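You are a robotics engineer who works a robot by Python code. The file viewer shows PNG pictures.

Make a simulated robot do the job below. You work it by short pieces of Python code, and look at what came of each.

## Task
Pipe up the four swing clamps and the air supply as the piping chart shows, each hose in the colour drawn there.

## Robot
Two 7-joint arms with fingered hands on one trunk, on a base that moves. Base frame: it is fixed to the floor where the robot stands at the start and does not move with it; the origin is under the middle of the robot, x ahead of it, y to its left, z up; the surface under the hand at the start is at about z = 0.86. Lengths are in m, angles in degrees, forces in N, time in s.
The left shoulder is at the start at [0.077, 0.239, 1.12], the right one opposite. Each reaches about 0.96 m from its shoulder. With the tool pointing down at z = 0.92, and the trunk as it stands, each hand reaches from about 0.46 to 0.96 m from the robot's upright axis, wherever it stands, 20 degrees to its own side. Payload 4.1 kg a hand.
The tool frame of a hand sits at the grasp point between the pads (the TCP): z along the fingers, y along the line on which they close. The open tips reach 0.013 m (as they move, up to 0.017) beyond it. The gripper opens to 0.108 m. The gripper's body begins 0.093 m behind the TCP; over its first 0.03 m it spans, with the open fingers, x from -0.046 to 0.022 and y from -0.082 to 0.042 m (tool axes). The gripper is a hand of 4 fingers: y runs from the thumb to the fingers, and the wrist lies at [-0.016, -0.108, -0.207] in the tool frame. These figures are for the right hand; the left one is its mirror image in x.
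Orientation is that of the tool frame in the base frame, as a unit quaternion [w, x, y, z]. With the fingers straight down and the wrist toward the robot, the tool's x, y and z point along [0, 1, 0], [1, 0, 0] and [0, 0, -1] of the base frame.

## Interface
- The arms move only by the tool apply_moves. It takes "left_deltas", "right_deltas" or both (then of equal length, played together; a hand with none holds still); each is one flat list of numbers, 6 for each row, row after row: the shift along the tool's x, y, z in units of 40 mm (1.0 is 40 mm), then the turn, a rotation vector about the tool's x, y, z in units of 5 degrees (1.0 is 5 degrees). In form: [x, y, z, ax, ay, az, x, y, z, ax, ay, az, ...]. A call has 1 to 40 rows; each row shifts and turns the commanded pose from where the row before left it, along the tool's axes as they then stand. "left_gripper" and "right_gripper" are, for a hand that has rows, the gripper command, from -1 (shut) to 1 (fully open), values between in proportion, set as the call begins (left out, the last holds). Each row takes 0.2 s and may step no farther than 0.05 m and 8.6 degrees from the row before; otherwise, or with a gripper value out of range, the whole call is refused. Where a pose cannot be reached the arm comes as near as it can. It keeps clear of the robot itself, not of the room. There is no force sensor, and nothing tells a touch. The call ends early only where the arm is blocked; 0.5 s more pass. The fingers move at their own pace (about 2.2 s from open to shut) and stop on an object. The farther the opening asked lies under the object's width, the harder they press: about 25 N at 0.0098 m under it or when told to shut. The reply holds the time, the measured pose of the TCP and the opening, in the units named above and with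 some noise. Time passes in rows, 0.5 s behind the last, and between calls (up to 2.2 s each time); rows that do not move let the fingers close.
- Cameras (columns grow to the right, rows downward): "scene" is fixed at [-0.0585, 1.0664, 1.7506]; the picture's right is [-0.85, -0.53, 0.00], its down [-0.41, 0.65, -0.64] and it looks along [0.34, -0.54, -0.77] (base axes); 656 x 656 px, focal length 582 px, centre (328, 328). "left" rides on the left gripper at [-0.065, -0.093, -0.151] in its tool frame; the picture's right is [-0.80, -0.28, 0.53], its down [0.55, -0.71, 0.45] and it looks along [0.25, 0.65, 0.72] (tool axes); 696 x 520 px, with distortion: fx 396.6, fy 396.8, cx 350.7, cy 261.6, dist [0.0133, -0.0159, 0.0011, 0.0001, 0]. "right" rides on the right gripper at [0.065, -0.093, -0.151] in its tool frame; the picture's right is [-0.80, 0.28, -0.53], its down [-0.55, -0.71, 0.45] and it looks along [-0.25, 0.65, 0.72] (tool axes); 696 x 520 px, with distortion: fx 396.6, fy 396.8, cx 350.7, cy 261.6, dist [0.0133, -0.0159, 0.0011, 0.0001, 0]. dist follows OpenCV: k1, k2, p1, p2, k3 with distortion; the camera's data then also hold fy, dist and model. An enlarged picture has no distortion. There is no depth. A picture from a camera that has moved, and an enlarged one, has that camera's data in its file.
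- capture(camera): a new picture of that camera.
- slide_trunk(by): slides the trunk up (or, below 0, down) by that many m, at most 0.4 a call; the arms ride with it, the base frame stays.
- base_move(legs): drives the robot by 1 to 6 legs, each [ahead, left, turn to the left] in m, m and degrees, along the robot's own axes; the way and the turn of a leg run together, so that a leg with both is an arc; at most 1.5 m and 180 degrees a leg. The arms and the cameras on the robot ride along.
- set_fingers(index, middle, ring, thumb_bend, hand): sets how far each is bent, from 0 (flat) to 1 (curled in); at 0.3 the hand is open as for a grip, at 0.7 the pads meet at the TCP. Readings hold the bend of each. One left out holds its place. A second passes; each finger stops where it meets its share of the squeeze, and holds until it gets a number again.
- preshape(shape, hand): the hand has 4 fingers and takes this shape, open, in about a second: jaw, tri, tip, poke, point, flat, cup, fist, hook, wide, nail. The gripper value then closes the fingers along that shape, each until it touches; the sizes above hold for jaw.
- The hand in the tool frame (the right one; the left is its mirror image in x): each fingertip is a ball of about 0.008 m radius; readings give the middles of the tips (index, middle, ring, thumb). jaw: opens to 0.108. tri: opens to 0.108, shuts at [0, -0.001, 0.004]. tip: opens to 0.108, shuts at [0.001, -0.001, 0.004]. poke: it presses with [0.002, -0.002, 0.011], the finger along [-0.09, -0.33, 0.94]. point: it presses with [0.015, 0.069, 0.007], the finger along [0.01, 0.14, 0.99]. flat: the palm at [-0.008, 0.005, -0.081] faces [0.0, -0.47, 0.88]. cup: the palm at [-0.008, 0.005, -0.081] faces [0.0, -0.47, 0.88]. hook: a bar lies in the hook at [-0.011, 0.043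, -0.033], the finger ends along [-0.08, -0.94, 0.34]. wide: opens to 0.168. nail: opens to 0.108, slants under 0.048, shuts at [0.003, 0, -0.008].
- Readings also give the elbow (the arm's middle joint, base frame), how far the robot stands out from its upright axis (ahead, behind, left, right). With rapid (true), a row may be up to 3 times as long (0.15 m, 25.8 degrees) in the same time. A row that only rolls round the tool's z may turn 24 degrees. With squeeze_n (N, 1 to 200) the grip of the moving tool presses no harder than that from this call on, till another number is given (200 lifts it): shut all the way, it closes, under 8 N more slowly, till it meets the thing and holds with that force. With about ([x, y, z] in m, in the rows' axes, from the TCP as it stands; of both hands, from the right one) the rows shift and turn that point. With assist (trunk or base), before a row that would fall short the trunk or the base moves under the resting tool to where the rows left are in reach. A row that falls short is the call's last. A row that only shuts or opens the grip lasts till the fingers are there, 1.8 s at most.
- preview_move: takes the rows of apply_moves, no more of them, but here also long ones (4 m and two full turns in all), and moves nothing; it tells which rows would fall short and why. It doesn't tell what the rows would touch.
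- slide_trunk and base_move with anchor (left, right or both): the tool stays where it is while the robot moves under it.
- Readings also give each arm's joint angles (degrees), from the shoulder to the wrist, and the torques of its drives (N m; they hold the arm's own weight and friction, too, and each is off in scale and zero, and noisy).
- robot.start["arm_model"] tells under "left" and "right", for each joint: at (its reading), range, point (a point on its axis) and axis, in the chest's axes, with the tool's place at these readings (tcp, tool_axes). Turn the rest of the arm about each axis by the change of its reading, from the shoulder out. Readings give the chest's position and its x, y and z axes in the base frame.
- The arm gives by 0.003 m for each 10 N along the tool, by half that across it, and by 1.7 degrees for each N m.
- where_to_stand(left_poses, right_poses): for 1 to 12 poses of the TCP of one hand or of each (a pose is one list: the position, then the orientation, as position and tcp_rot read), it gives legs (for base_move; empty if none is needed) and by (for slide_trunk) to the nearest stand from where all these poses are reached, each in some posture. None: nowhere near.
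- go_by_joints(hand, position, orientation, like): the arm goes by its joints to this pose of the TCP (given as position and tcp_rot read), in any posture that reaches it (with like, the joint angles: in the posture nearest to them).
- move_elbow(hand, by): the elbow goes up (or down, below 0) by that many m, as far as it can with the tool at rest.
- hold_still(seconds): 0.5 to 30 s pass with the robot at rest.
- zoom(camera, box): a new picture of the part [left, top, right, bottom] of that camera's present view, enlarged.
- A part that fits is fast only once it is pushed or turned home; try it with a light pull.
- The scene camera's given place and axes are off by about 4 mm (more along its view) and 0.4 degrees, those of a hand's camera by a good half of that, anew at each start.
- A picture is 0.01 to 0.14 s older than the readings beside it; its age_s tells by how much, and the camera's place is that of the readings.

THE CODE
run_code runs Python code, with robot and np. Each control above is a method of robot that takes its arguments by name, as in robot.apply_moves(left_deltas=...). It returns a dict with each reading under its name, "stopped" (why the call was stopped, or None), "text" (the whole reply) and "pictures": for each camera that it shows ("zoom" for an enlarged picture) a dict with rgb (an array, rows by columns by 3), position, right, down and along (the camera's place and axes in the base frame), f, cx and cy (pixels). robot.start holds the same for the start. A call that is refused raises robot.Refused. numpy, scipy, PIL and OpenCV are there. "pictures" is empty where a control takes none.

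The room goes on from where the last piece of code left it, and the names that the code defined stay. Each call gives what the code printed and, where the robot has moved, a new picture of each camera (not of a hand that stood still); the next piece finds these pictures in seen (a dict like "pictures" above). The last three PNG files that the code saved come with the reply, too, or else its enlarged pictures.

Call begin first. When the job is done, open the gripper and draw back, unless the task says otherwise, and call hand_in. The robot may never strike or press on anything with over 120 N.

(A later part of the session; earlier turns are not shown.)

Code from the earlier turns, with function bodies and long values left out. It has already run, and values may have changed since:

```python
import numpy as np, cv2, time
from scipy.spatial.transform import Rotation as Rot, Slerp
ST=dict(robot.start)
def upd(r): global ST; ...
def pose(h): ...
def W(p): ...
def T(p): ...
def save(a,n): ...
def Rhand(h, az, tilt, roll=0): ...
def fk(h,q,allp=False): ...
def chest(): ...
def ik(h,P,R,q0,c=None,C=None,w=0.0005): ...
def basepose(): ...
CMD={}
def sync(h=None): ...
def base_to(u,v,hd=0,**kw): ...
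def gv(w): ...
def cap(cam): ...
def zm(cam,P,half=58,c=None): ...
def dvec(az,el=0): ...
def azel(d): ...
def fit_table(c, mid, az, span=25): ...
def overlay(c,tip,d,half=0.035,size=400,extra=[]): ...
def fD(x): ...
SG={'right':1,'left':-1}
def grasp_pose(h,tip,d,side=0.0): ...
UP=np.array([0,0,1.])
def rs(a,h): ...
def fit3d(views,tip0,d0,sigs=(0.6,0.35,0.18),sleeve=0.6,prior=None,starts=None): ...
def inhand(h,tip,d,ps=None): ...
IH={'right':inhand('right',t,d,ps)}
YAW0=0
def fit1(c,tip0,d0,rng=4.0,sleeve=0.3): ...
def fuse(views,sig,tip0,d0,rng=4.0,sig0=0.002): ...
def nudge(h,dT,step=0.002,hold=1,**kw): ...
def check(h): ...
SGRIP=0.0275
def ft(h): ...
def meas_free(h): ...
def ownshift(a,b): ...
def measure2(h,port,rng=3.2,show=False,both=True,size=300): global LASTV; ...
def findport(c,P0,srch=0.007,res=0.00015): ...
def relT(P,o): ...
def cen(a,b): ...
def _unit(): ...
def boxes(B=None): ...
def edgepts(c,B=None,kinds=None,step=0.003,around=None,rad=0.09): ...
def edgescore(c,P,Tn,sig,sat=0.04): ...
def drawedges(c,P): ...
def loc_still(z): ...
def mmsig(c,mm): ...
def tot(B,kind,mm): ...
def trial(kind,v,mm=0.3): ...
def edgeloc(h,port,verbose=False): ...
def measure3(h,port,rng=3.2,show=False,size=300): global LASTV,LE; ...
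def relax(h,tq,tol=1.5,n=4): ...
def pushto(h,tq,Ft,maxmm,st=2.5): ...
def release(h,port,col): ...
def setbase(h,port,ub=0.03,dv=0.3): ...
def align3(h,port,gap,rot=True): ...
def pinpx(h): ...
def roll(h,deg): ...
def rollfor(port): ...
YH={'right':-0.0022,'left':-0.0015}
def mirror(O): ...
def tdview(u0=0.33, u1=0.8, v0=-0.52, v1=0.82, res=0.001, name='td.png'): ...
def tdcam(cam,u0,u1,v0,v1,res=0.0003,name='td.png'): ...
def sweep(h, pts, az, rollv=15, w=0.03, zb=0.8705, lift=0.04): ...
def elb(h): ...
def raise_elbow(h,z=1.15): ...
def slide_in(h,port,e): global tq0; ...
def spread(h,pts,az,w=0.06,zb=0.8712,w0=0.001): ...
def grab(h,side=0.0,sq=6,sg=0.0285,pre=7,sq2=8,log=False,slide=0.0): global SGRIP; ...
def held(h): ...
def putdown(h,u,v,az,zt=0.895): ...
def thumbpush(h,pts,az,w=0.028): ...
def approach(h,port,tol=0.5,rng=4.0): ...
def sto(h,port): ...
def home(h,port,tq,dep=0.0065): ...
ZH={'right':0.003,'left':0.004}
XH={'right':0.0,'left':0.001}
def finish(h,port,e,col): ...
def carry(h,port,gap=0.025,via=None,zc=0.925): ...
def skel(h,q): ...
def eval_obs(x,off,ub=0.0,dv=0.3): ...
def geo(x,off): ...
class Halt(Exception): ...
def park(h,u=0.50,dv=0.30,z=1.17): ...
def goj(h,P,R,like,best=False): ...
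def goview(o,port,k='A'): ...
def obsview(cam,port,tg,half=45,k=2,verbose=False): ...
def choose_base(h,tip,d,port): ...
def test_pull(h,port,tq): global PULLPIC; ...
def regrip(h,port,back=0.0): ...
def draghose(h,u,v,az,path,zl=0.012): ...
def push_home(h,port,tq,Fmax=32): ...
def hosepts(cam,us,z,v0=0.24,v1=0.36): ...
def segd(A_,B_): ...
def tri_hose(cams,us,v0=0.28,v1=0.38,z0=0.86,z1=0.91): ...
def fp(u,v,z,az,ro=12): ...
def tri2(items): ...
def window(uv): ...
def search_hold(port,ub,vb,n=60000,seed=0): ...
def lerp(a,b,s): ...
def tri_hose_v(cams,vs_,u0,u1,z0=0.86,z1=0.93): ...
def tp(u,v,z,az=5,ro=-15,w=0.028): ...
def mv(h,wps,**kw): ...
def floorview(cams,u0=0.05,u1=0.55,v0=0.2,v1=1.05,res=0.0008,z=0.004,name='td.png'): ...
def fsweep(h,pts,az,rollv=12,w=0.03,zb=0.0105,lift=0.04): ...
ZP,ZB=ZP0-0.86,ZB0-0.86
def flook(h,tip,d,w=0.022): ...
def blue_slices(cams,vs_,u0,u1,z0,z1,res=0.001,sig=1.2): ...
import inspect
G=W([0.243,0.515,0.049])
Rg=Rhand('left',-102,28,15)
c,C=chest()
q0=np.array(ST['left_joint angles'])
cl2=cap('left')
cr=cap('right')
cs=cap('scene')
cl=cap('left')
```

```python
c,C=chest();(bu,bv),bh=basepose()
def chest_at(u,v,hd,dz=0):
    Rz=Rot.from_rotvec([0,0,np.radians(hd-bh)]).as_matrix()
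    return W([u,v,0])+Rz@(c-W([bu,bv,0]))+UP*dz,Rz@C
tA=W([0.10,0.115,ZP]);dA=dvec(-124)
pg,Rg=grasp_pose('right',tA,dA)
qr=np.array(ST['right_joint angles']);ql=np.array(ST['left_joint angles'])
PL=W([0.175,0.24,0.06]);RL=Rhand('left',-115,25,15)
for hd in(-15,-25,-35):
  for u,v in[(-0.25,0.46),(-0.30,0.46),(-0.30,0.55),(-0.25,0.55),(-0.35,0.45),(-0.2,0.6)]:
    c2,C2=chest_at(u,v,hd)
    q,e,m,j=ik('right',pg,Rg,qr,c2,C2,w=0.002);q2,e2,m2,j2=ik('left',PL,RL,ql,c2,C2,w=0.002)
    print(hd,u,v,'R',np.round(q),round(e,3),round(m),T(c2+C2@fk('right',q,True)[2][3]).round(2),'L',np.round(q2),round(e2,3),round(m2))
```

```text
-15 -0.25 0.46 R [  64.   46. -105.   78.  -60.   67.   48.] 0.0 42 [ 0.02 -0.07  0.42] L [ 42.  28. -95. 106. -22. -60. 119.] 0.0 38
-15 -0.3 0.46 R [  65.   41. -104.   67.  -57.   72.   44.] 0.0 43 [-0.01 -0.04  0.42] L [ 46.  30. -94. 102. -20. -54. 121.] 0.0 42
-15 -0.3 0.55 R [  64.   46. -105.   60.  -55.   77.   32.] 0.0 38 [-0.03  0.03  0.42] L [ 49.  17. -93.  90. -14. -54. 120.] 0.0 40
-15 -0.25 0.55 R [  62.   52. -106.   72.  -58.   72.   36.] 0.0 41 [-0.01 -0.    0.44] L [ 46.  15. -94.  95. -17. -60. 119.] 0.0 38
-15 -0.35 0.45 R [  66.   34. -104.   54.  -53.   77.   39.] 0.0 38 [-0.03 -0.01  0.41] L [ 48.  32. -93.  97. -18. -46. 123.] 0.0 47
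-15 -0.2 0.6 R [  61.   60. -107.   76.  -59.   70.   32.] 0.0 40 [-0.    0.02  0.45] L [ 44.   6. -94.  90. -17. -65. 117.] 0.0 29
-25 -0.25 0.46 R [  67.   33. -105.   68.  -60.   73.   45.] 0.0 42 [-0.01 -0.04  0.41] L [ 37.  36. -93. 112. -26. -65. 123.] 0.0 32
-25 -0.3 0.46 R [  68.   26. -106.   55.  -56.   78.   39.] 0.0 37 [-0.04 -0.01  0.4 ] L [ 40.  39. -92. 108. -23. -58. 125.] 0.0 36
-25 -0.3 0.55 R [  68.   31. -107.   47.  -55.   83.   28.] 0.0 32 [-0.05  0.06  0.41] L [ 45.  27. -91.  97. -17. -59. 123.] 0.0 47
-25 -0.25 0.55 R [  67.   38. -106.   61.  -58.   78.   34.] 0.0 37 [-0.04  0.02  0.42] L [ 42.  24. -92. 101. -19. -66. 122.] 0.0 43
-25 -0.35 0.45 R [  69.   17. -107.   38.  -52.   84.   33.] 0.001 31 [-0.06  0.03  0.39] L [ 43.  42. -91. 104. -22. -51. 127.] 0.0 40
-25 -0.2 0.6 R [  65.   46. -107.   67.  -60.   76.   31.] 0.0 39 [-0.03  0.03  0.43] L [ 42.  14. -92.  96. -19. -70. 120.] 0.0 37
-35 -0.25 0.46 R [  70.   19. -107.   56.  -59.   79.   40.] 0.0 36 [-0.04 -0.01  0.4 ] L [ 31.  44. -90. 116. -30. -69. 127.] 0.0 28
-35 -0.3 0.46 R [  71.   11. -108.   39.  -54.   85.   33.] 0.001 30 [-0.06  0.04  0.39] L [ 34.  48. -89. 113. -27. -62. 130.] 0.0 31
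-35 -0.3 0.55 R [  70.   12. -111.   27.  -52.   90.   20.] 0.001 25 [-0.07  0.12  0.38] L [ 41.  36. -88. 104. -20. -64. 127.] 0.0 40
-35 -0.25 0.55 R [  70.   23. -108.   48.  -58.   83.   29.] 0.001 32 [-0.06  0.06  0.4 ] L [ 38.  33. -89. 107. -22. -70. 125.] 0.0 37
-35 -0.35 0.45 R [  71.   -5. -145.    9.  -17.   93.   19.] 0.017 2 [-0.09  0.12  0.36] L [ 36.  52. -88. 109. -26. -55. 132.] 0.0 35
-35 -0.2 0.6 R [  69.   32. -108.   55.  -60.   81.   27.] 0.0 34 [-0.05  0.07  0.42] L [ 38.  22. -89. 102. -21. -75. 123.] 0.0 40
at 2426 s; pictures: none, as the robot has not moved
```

```python
for hd,u,v in[(0,-0.32,0.40),(0,-0.32,0.46),(-10,-0.32,0.42),(-10,-0.32,0.46)]:
    c2,C2=chest_at(u,v,hd)
    q,e,m,j=ik('right',pg,Rg,qr,c2,C2,w=0.002);q2,e2,m2,j2=ik('left',PL,RL,ql,c2,C2,w=0.002)
    print(hd,u,v,'R',np.round(q),round(e,3),round(m),T(c2+C2@fk('right',q,True)[2][3]).round(2),'L',np.round(q2),round(e2,3),round(m2))
base_to(-0.32,0.44,-10)
print(T(pose('right')[0]),T(pose('left')[0]))
cr=cap('right');floorview(['right','scene'],u0=0.0,u1=0.3,v0=0.0,v1=0.5)
```

```text
0 -0.32 0.4 R [  60.   54. -104.   79.  -55.   62.   51.] 0.0 43 [ 0.04 -0.09  0.43] L [ 52.  24. -98.  96. -18. -41. 119.] 0.0 47
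0 -0.32 0.46 R [  59.   59. -104.   77.  -54.   65.   44.] 0.0 43 [ 0.02 -0.05  0.44] L [ 53.  15. -98.  90. -14. -43. 118.] 0.0 38
-10 -0.32 0.42 R [  64.   42. -104.   69.  -56.   69.   47.] 0.0 43 [ 0.   -0.06  0.42] L [ 48.  31. -95. 101. -20. -47. 121.] 0.0 43
-10 -0.32 0.46 R [  63.   45. -104.   67.  -55.   71.   43.] 0.0 43 [-0.01 -0.04  0.42] L [ 49.  25. -95.  97. -17. -48. 121.] 0.0 47
base (array([-0.322 ,  0.4393]), np.float64(-9.900000000000002))
[0.0923 0.1884 0.3612] [0.1731 0.4414 0.0963]
at 2428 s; pictures: scene, right, left, td.png
```

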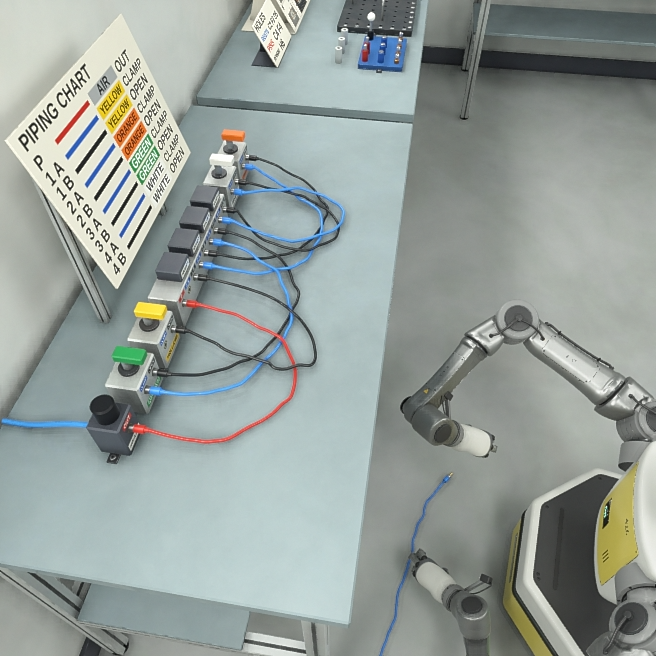

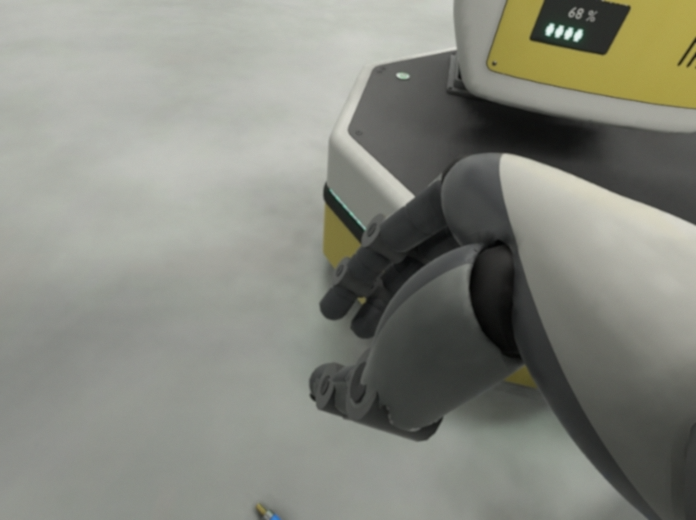

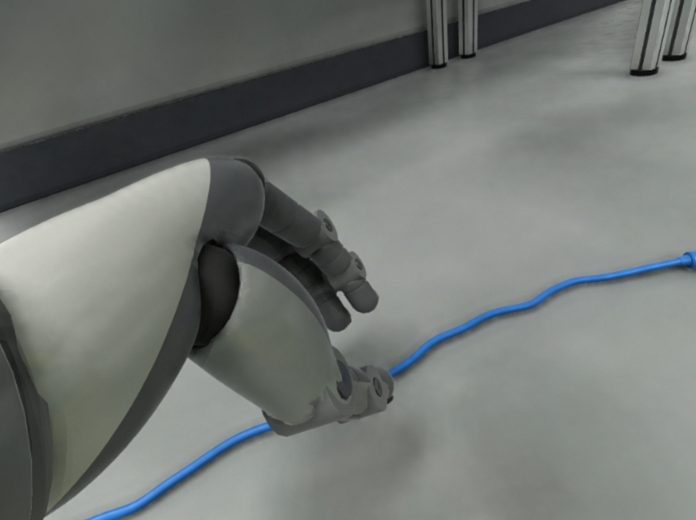

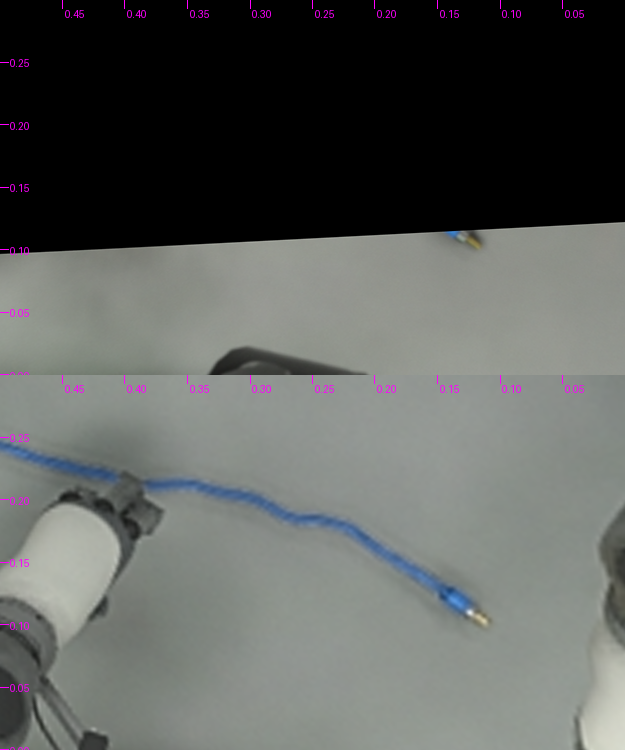

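```python
sync()
tA=W([0.102,0.115,ZP]);dA=dvec(-125)
pg,Rg=grasp_pose('right',tA,dA)
mv('right',[(pg-dA*0.025+UP*0.20,Rg)],step=0.025,ang=5)
save(flook('right',tA,dA),'a.png')
```

```text
right at [0.1336 0.1601 0.2087] err mm [ 2.1  0.3 -2.3] deg [-0.1  0.  -0.1] w 0.0207 q [ 79.  56. -98.  87. -51.  79.  60.]
own: tip [0.1022 0.1178 0.007 ] az -126.5 0.64 q [  67.   46. -102.   73.  -55.   72.   51.] [ 0.0087 -0.0493  0.449 ]
at 2431 s; pictures: scene, right, a.png
```

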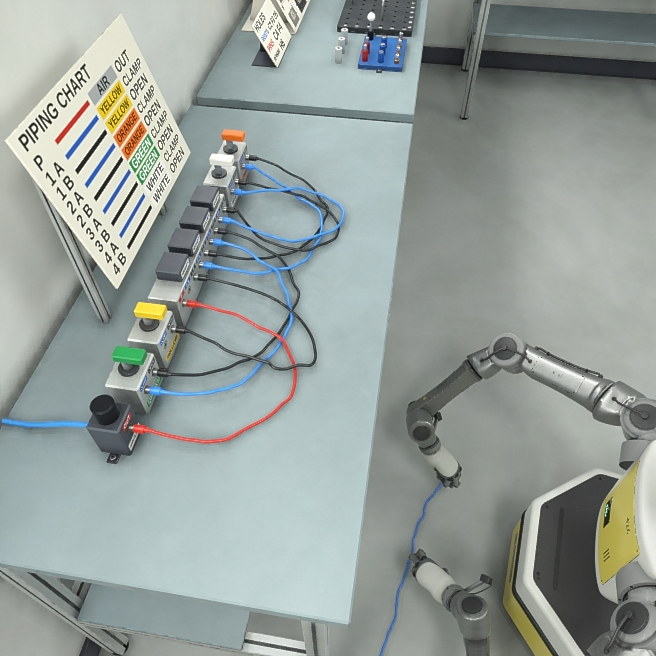

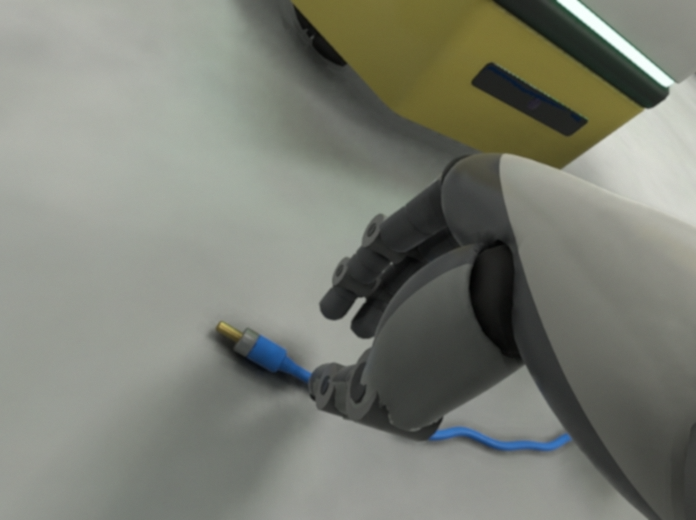

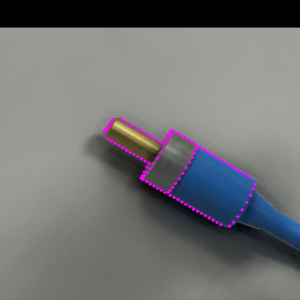

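```python
RL=Rhand('left',-118,22,10);GL=W([0.18,0.237,0.035])
mv('left',[(GL-RL[:,2]*0.085,RL)],step=0.02,ang=4,hold=1)
im=grab('right',sq2=8)
print(held('right'))
if held('right'):
    nudge('right',[0,0,0.03],step=0.006,hold=1)
    cl=cap('left');cs=cap('scene');cr=cap('right')
    for x in blue_slices([cl,cs],[0.19,0.20,0.21,0.22,0.23,0.24,0.25,0.26],0.12,0.22,0.0,0.10): print(x)
save(im,'a.png')
```

```text
left at [0.1834 0.2721 0.1144] err mm [0.6 0.5 1.8] deg [-0.   0.2  0.2] w 0.0279 q [ 58.  35. -98. 111.  -4. -51. 117.]
press [ 0.3  1.7 -7.6] steps 1 tips z [0.0093 0.009  0.0112] [298.7 326. ]
   closed w 0.0039 [  9.   10.2   5.1  -9.1   8.9   5.    0.3 -16.7   3.9] [296.  329.7]
   40 w 0.0034 [ 10.8  10.2   4.3  -8.3  10.4   4.5  -0.3 -15.5   3.6] [296.3 327.6]
held? score 0.6 tip [28.8 -2.9  7.8] dir [0.998 0.017 0.02 ] w 0.0034 [ 10.2  10.4 -15.5]
True
(0.19, 0.1525, 0.0545, 47, 156, 0.0074)
(0.2, 0.1566, 0.0528, 45, 159, 0.0071)
(0.21, 0.1591, 0.057, 38, 77, 0.0044)
(0.22, 0.1594, 0.0662, 17, 26, 0.0029)
(0.23, 0.1949, 0.0838, 2, 63, 0.0063)
(0.24, 0.2164, 0.0936, 2, 43, 0.0059)
(0.25, 0.218, 0.0873, 1, 55, 0.0093)
(0.26, 0.1481, 0.0108, 1, 140, 0.0063)
at 2446 s; pictures: scene, right, left, a.png
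```

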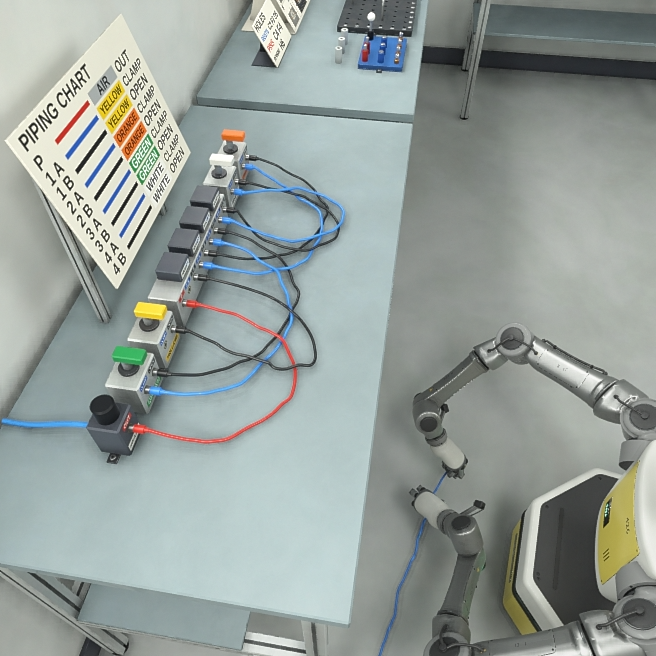

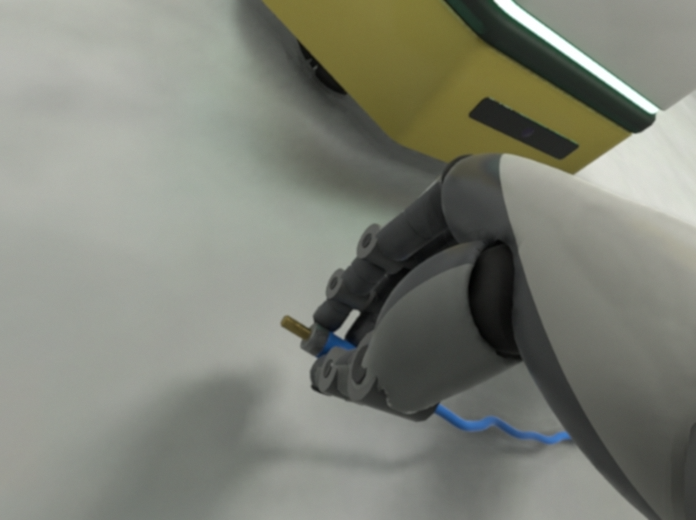

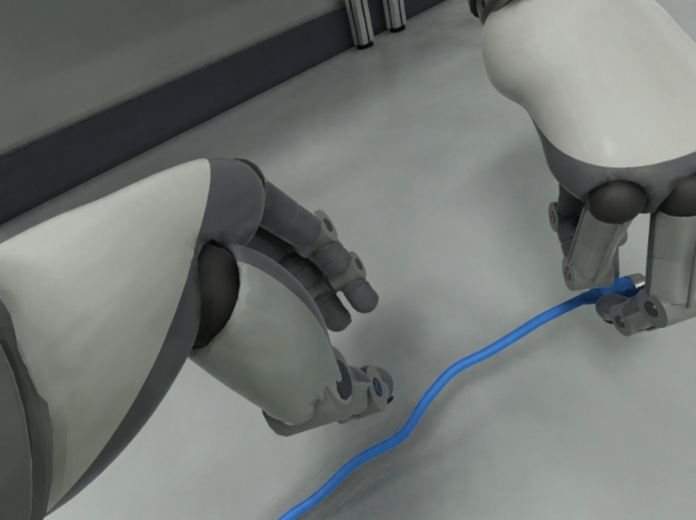

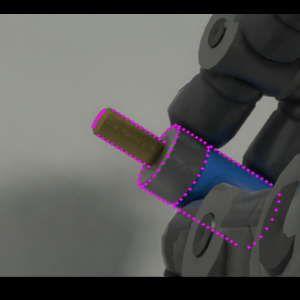

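```python
print(T(pose('right')[0]))
for x in blue_slices([cl,cr],[0.18,0.19,0.20,0.21,0.22,0.23,0.24,0.25,0.26,0.27,0.28],0.12,0.22,0.0,0.10,res=0.0005): print(x)
```

```text
[0.1173 0.1415 0.0801]
(0.18, 0.1582, 0.0867, 1, 71, 0.0048)
(0.19, 0.1599, 0.0807, 2, 309, 0.0041)
(0.2, 0.1545, 0.0631, 37, 15, 0.0011)
(0.21, 0.1575, 0.057, 69, 138, 0.0021)
(0.22, 0.1636, 0.054, 69, 146, 0.0021)
(0.23, 0.1676, 0.0508, 69, 175, 0.003)
(0.24, 0.1693, 0.0473, 69, 237, 0.0044)
(0.25, 0.1702, 0.0437, 69, 313, 0.0053)
(0.26, 0.1708, 0.037, 69, 339, 0.0055)
(0.27, 0.1715, 0.032, 69, 261, 0.0048)
(0.28, 0.1737, 0.0329, 61, 129, 0.0023)
at 2446 s; pictures: none, as the robot has not moved
```

```python
G=W([0.165,0.224,0.053]);RL=Rhand('left',-114,20,8);PL=G+RL[:,2]*0.002
mv('left',[(PL-RL[:,2]*0.035,RL),(PL,RL)],step=0.012,ang=4,hold=2)
print(held('right'))
zl=zm('left',G,90);zr=zm('right',G,90)
save(np.hstack([rs(zl['rgb'],400),rs(zr['rgb'],400)]),'a.png')
```

```text
left at [0.1649 0.2237 0.0511] err mm [-0.   0.4 -0. ] deg [-0.2 -0.1 -0.2] w 0.0279 q [  56.   23. -101.   99.   -5.  -55.  120.]
True
at 2449 s; pictures: scene, left, a.png
```

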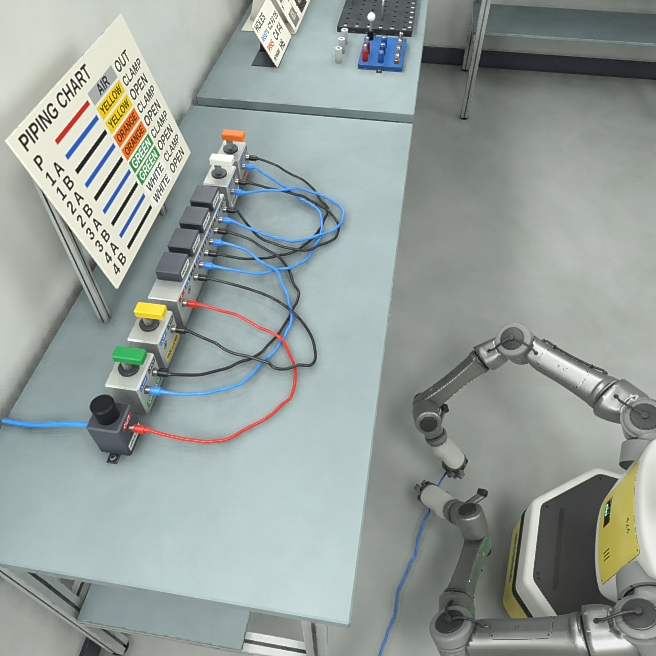

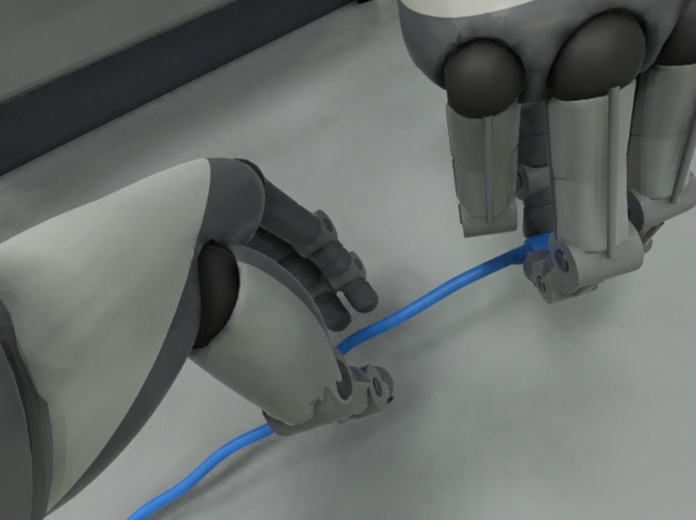

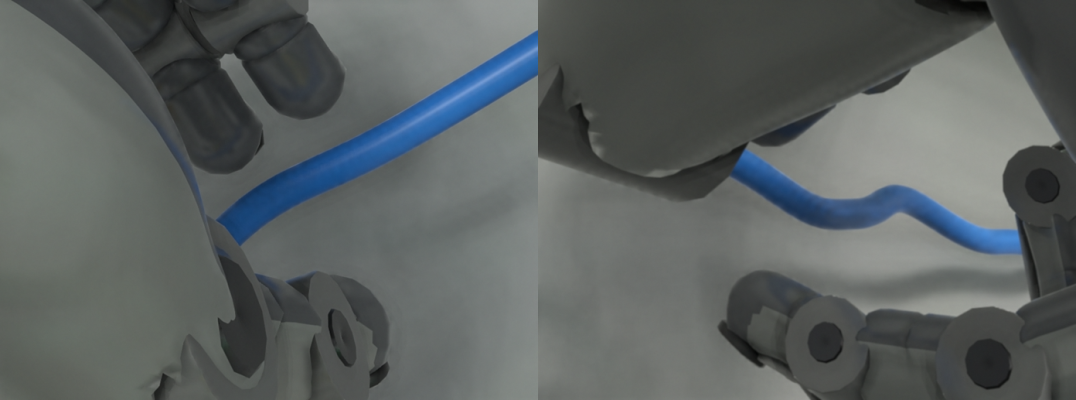

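```python
pl,Rl=pose('left')
for x in blue_slices([zl,zr],[0.21,0.215,0.22,0.225,0.23,0.235],0.14,0.19,0.03,0.08,res=0.0003,sig=4): print(x,np.round(Rl.T@(W([x[1],x[0],x[2]])-pl)*1000,1))
upd(robot.apply_moves(left_deltas=[0]*6*5,left_gripper=-1,squeeze_n=12))
print(ST['left_grip_width'],ft('left'),held('right'))
zl=zm('left',G,90);zr=zm('right',G,90)
save(np.hstack([rs(zl['rgb'],400),rs(zr['rgb'],400)]),'a.png')
```

```text
(0.21, 0.1578, 0.0564, 69, 379, 0.0019) [-16.3  -0.2   0.3]
(0.215, 0.1608, 0.055, 69, 370, 0.0018) [-10.3   0.3  -0.4]
(0.22, 0.1637, 0.0536, 69, 340, 0.0018) [-4.4  0.7 -1. ]
(0.225, 0.166, 0.0521, 69, 295, 0.0019) [ 1.2  0.6 -1.4]
(0.23, 0.1675, 0.0505, 66, 287, 0.0022) [ 6.6 -0.3 -1.8]
(0.235, 0.1668, 0.0491, 16, 45, 0.0008) [11.  -3.2 -2.4]
0.0001 [-9.9  5.6  4.9 12.2  3.4  6.4 -0.5 -7.5  5.6] True
at 2451 s; pictures: scene, left, a.png
```

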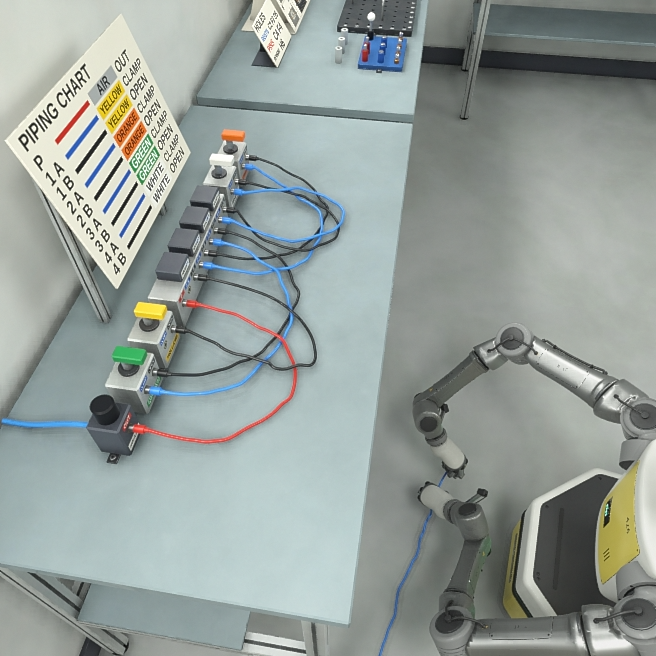

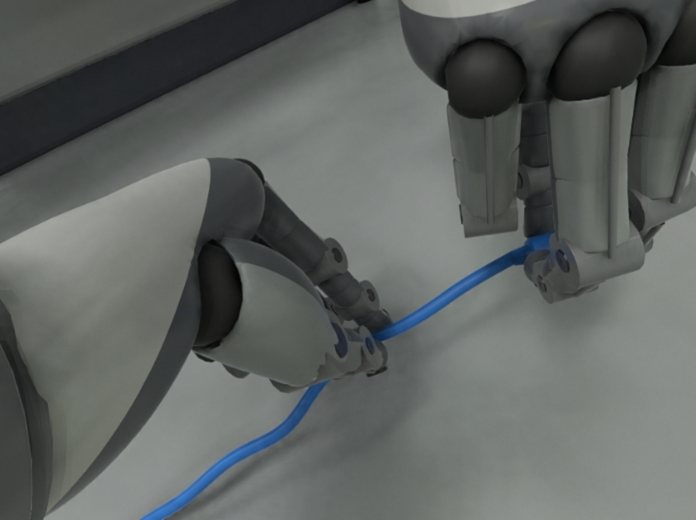

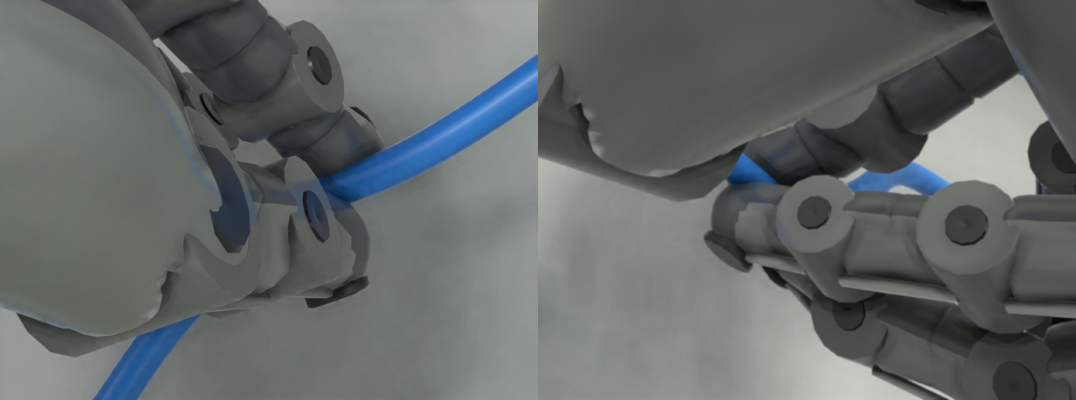

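```python
ps=pose('right');tg=ps[0]+ps[1]@IH['right'][0];dg=ps[1]@IH['right'][1]
upd(robot.apply_moves(right_deltas=[0]*6*3,right_gripper=gv(0.03)))
nudge('right',[0,0,0.03],step=0.008,hold=3)
zl=zm('left',tg-dg*0.015,70);zr=zm('right',tg-dg*0.015,90)
save(np.hstack([rs(zl['rgb'],400),rs(zr['rgb'],400)]),'a.png');print(T(tg),azel(dg))
```

```text
[0.1025 0.1164 0.0731] (np.float64(-127.17871467637288), np.float64(0.9305559542612928))
at 2456 s; pictures: scene, right, a.png
```

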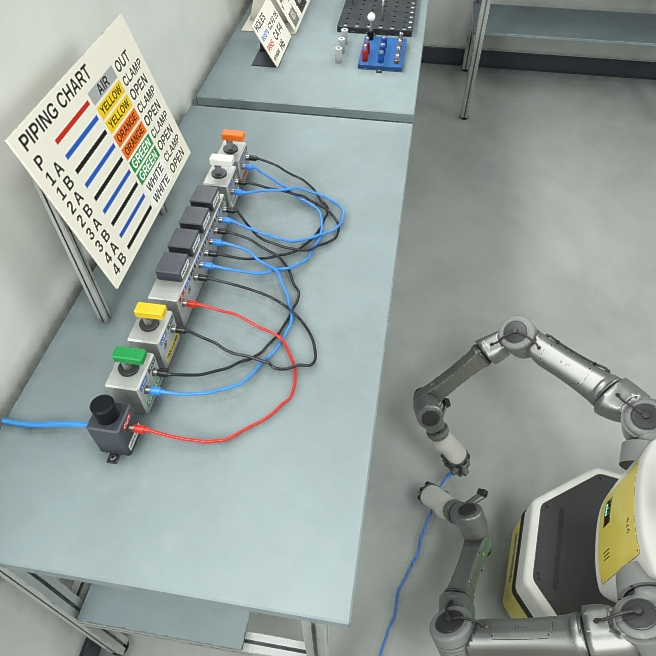

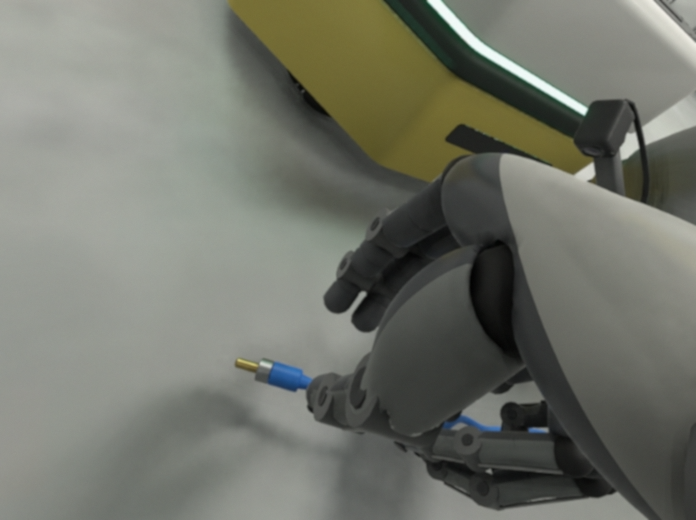

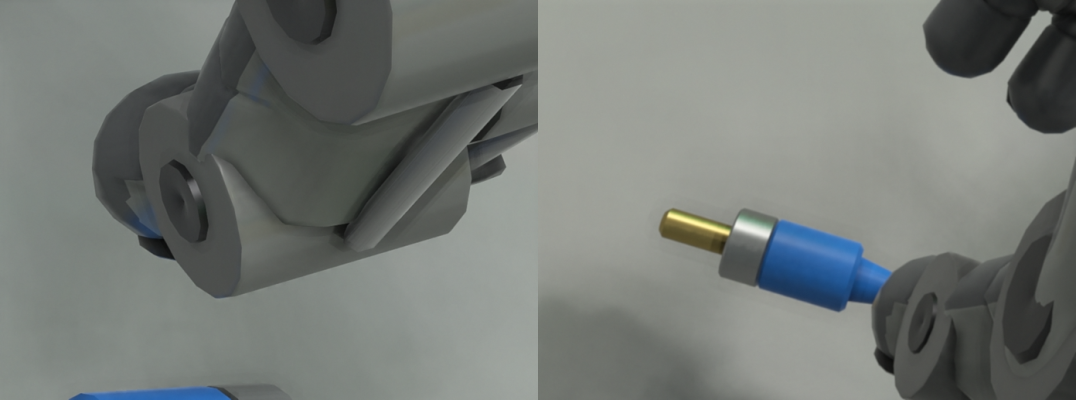

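```python
Pg=tg-dg*0.02-UP*0.025
zl=zm('left',Pg,80);zr=zm('right',Pg,80);cl=cap('left')
save(np.hstack([zl['rgb'],zr['rgb']]),'a.png');print(zl['rgb'].shape,zr['rgb'].shape)
```

```text
(517, 696, 3) (517, 696, 3)
at 2456 s; pictures: a.png
```

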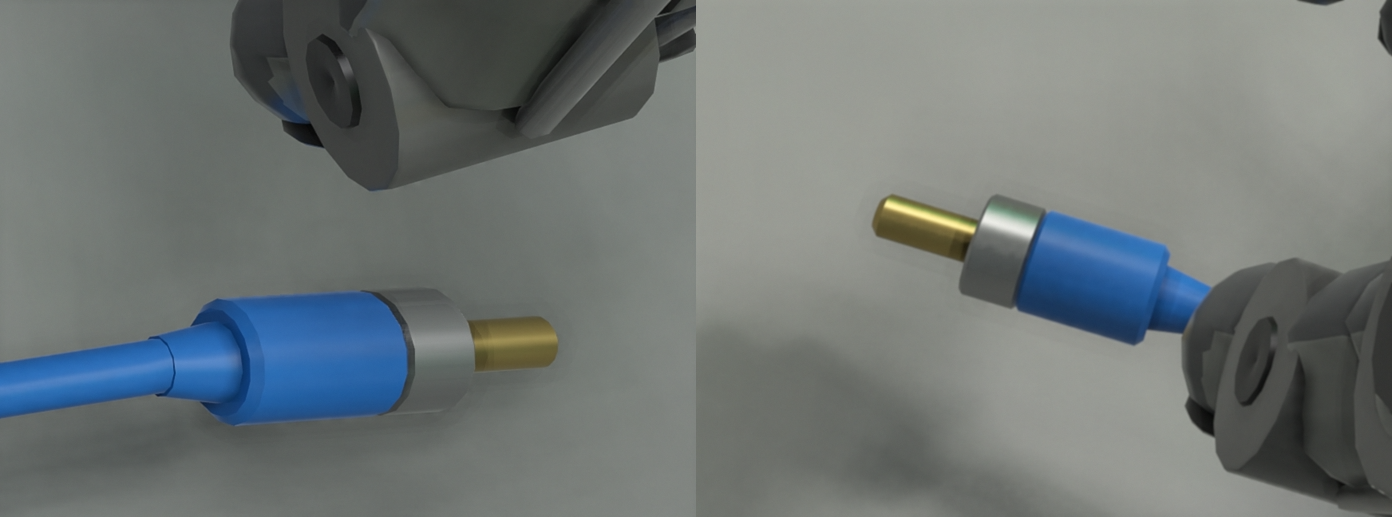

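```python
t0=tri2([(zl,(550,340)),(zr,(879-696,215))]);n0=tri2([(zl,(163,366)),(zr,(1215-696,312))])
d0=(t0-n0)/np.linalg.norm(t0-n0);print(T(t0),azel(d0),np.linalg.norm(t0-n0))
t,d,res,F,sd=fuse([zl,zr],[(0.15,0.3),(0.15,0.3)],t0,d0,3.0);print(T(t),azel(d),res)
save(np.hstack([overlay(c_,t,d,half=0.035,size=350) for c_ in (zl,zr)]),'a.png')
az,el=azel(d);Rr=Rhand('right',az,el+2);Pr=t-d*0.0295-Rr@np.array([0,-0.002,0.0005])
c,C=chest();print(ik('right',Pr,Rr,ST['right_joint angles'],c,C,w=0.002),T(Pr),T(pose('left')[0]))
```

```text
[0.1003 0.1166 0.0301] (np.float64(-120.71549560672047), np.float64(-19.09876341191269)) 0.047644550994280443
[0.1006 0.1168 0.0294] (np.float64(-121.09292956311904), np.float64(-18.429739914880837)) [('l', 0.55, 0.1, 1.0), ('r', 0.63, -0.2, -0.8)]
(array([ 56.9396,  53.5793, -94.2459,  77.0333, -53.6718,  65.5072,  30.0806]), np.float64(0.0001496943840861108), np.float64(49.49284382316671), 6) [0.1133 0.1416 0.0392] [0.1651 0.2237 0.0512]
at 2456 s; pictures: a.png
```

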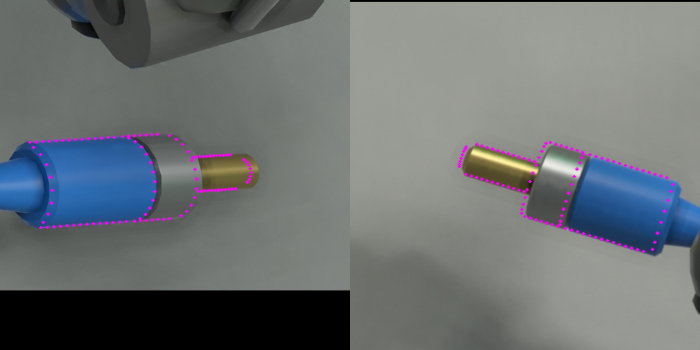

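```python
mv('right',[(Pr-Rr[:,2]*0.04,Rr),(Pr-Rr[:,2]*0.022,Rr)],step=0.012,ang=4,grip=gv(0.026),hold=2,quiet=True)
zl=zm('left',t-d*0.02,80);zr=zm('right',t-d*0.015,80)
t,d,res,F,sd=fuse([zl,zr],[(0.15,0.3),(0.1,0.15)],t,d,3.0);print(T(t),azel(d),res)
az,el=azel(d);Rr=Rhand('right',az,el+2);Pr=t-d*0.0295-Rr@np.array([0,-0.002,0.0008])
mv('right',[(Pr,Rr)],step=0.006,ang=3,hold=2)
zr=zm('right',t-d*0.015,80);t1,d1,s=fit1(zr,t,d);print(s,inhand('right',t1,d1))
upd(robot.apply_moves(right_deltas=[0]*6*5,right_gripper=-1,squeeze_n=10))
IH['right']=(np.array([0.0295,-0.002,0.0018]),np.array([0.999,0,0.035]))
im=check('right');print(ft('right'))
save(np.hstack([overlay(zr,t1,d1,half=0.03,size=300),im]),'a.png')
```

```text
[0.1008 0.1177 0.0302] (np.float64(-121.28606415096932), np.float64(-18.015129053630158)) [('l', 0.32, 0.1, 1.5), ('r', 0.59, -0.1, -0.3)]
right at [0.1133 0.1425 0.0398] err mm [-0.2  0.  -0.3] deg [ 0.5 -0.1  0.3] w 0.025 q [ 57.  54. -94.  78. -54.  65.  30.]
0.6170630146269823 (array([ 0.03  , -0.0018,  0.0013]), array([0.9996, 0.0044, 0.0273]))
held? score 0.61 tip [30.5 -0.7  1.3] dir [ 0.998 -0.026  0.05 ] w 0.0085 [ 12.1  11.5 -11.7]
[  9.9  12.1   4.8  -9.6  11.5   3.7  -0.1 -11.7   3.3]
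at 2462 s; pictures: scene, right, a.png
```

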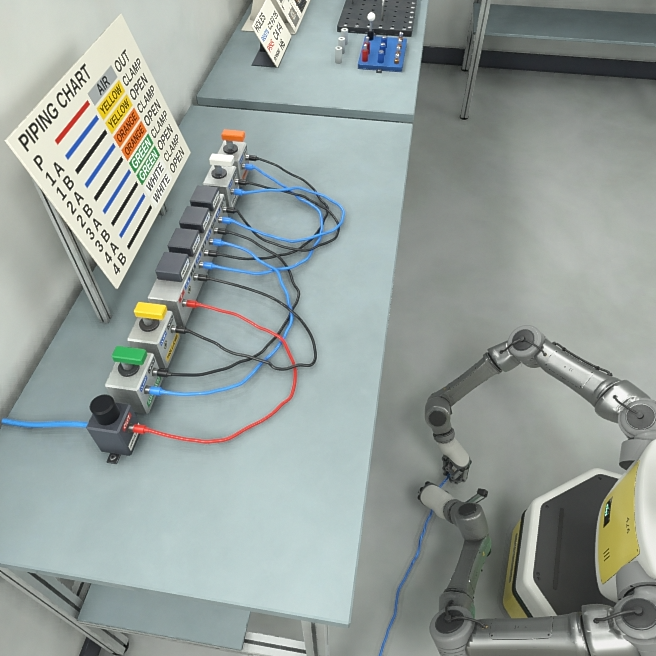

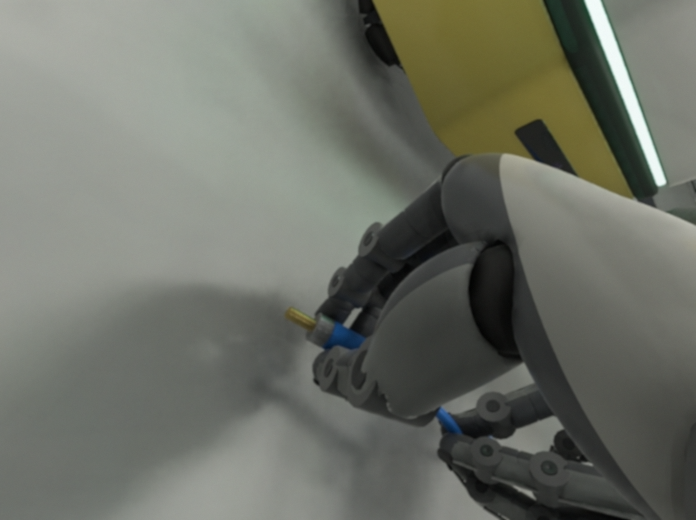

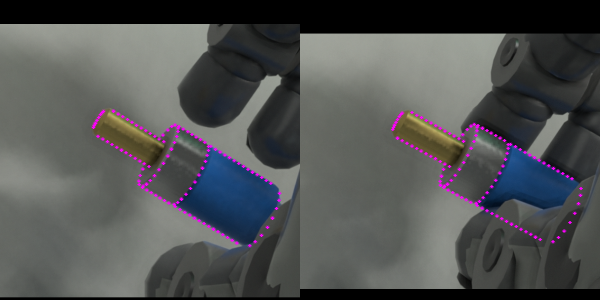

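```python
upd(robot.apply_moves(left_deltas=[0]*6*3,left_gripper=gv(0.028),squeeze_n=200))
p,R=CMD['left'];RW=Rhand('left',-105,20,12)
mv('left',[(p-R[:,2]*0.05,R),(W([0.20,0.40,0.12]),RW),(W([0.215,0.58,0.11]),RW)],step=0.02,ang=4)
a=check('right')
mv('right',[(W([0.135,0.165,0.10]),Rhand('right',-118,5)),(W([0.16,0.19,0.18]),Rhand('right',-114,20))],step=0.008,ang=3,hold=2)
b=check('right');save(np.hstack([a,b]),'a.png')
```

```text
left at [0.2156 0.5791 0.1104] err mm [ 0.6 -0.9  0.4] deg [-0.1  0.1  0.1] w 0.0274 q [ 41.  74. -94. 118. -31. -34. 133.]
held? score 0.59 tip [30.3 -0.6  1.2] dir [ 0.999 -0.015  0.044] w 0.0083 [ 11.3  11.9 -12.9]
right at [0.1595 0.1901 0.1804] err mm [-0.5  0.1  0.4] deg [-0.   0.3  0.2] w 0.0001 q [  83.   36. -106.   70.  -55.   93.   61.]
held? score 0.13 tip [29.7 -2.4  2.2] dir [ 0.998 -0.02   0.046] w 0.0001 [ 3.3  1.5 -9. ]
at 2474 s; pictures: scene, right, left, a.png
```

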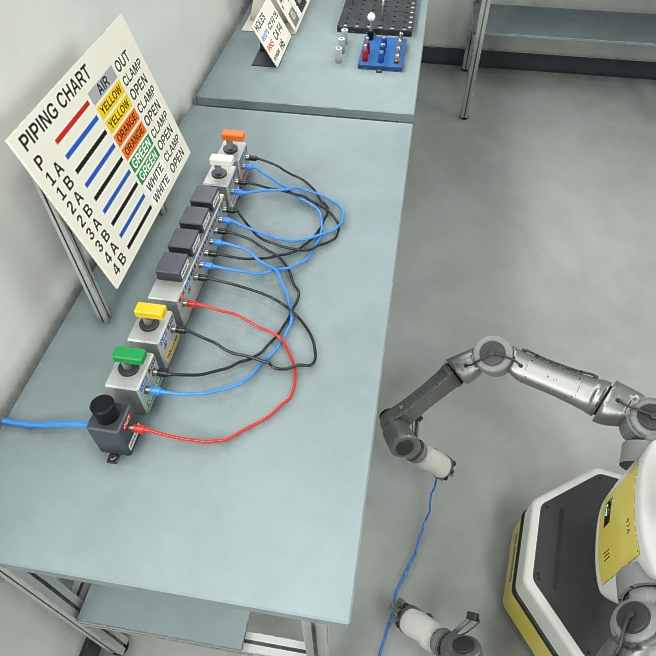

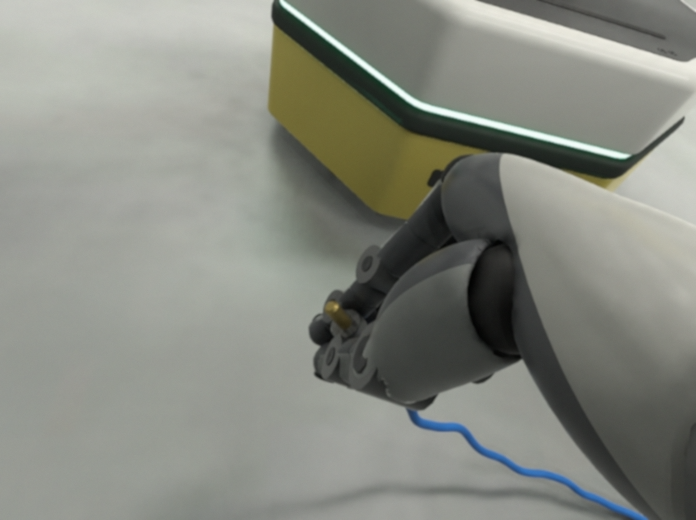

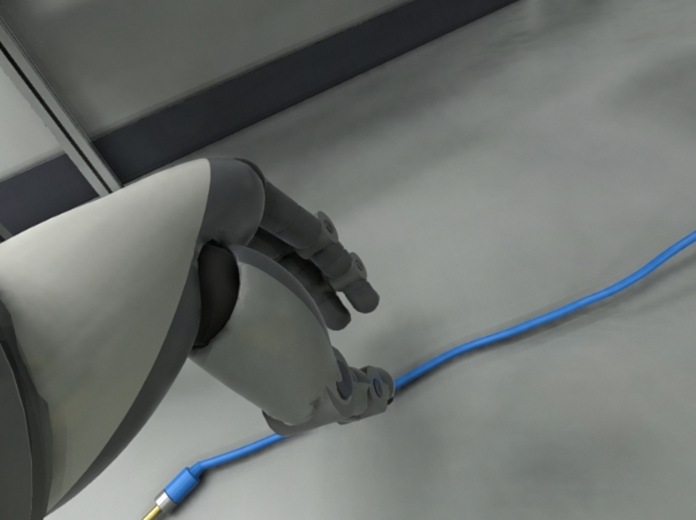

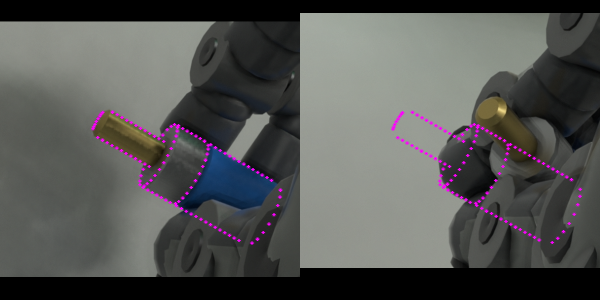

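```python
mv('right',[(W([0.20,0.265,0.345]),Rhand('right',-110,24))],step=0.01,ang=3,hold=3)
print(ft('right'))
cl=cap('left');cs=cap('scene')
for x in blue_slices([cl,cs],[0.42,0.44,0.46,0.48,0.50,0.52,0.54],0.18,0.32,0.0,0.2): print(x)
```

```text
right at [0.2007 0.2647 0.3454] err mm [ 0.7 -0.3  0.4] deg [ 0.2 -0.   0.3] w 0.0001 q [  98.   29. -103.   63.  -46.  108.   65.]
[ 9.7  3.3  4.3 -9.8  1.2  1.9  1.2 -8.2  4. ]
(0.42, 0.2115, 0.0747, 47, 160, 0.0084)
(0.44, 0.2145, 0.0533, 53, 142, 0.0075)
(0.46, 0.2185, 0.0341, 56, 127, 0.0068)
(0.48, 0.2194, 0.0229, 55, 117, 0.006)
(0.5, 0.2175, 0.0167, 50, 115, 0.006)
(0.52, 0.2152, 0.0133, 52, 107, 0.0056)
(0.54, 0.2102, 0.0244, 7, 46, 0.0046)
at 2479 s; pictures: scene, right
```

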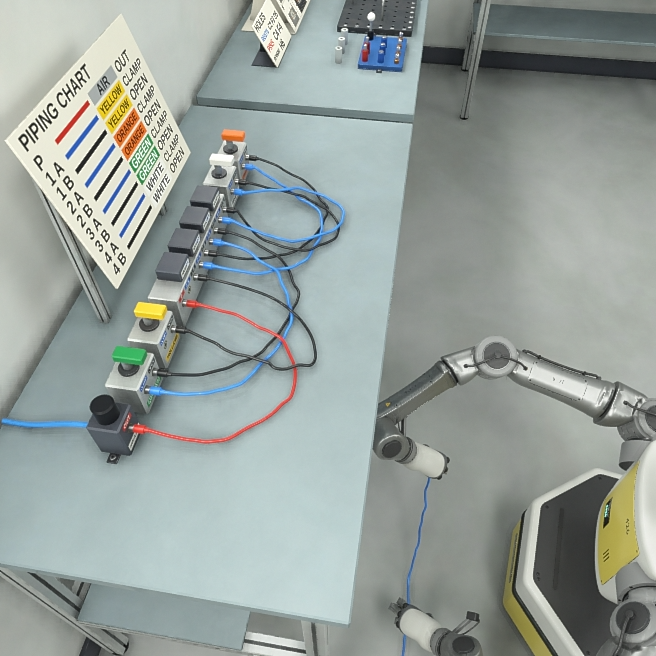

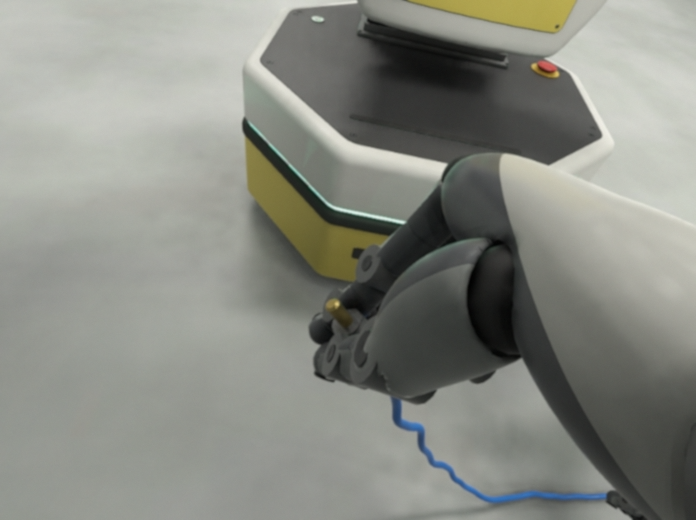

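```python
nudge('right',[0,0,0.03],step=0.008,hold=3)
cl=cap('left');cs=cap('scene');cr=cap('right')
S=blue_slices([cl,cr],[0.38,0.40,0.42,0.44,0.46,0.48,0.50,0.52],0.18,0.28,0.0,0.22,res=0.0007)
for x in S: print(x)
S2=blue_slices([cl,cs],[0.42,0.44,0.46,0.48,0.50,0.52],0.18,0.28,0.0,0.22,res=0.0007)
for x in S2: print(x)
```

```text
(0.38, 0.2038, 0.1911, 0, 1, 0.0)
(0.4, 0.19, 0.1666, 2, 97, 0.0142)
(0.42, 0.1825, 0.1665, 2, 84, 0.0238)
(0.44, 0.18, 0.2072, 0, 3, 0.0006)
(0.46, nan, nan, 0, 0, nan)
(0.48, 0.2452, 0.218, 1, 16, 0.0011)
(0.5, 0.2255, 0.1973, 1, 47, 0.0047)
(0.52, 0.1974, 0.1961, 0, 86, 0.0036)
(0.42, 0.1852, 0.1669, 2, 156, 0.0231)
(0.44, 0.1844, 0.1785, 2, 39, 0.0188)
(0.46, 0.1866, 0.1794, 2, 101, 0.0236)
(0.48, 0.1858, 0.207, 2, 55, 0.0105)
(0.5, 0.1816, 0.1821, 2, 41, 0.0107)
(0.52, 0.1828, 0.2161, 2, 12, 0.002)
at 2482 s; pictures: scene, right
```

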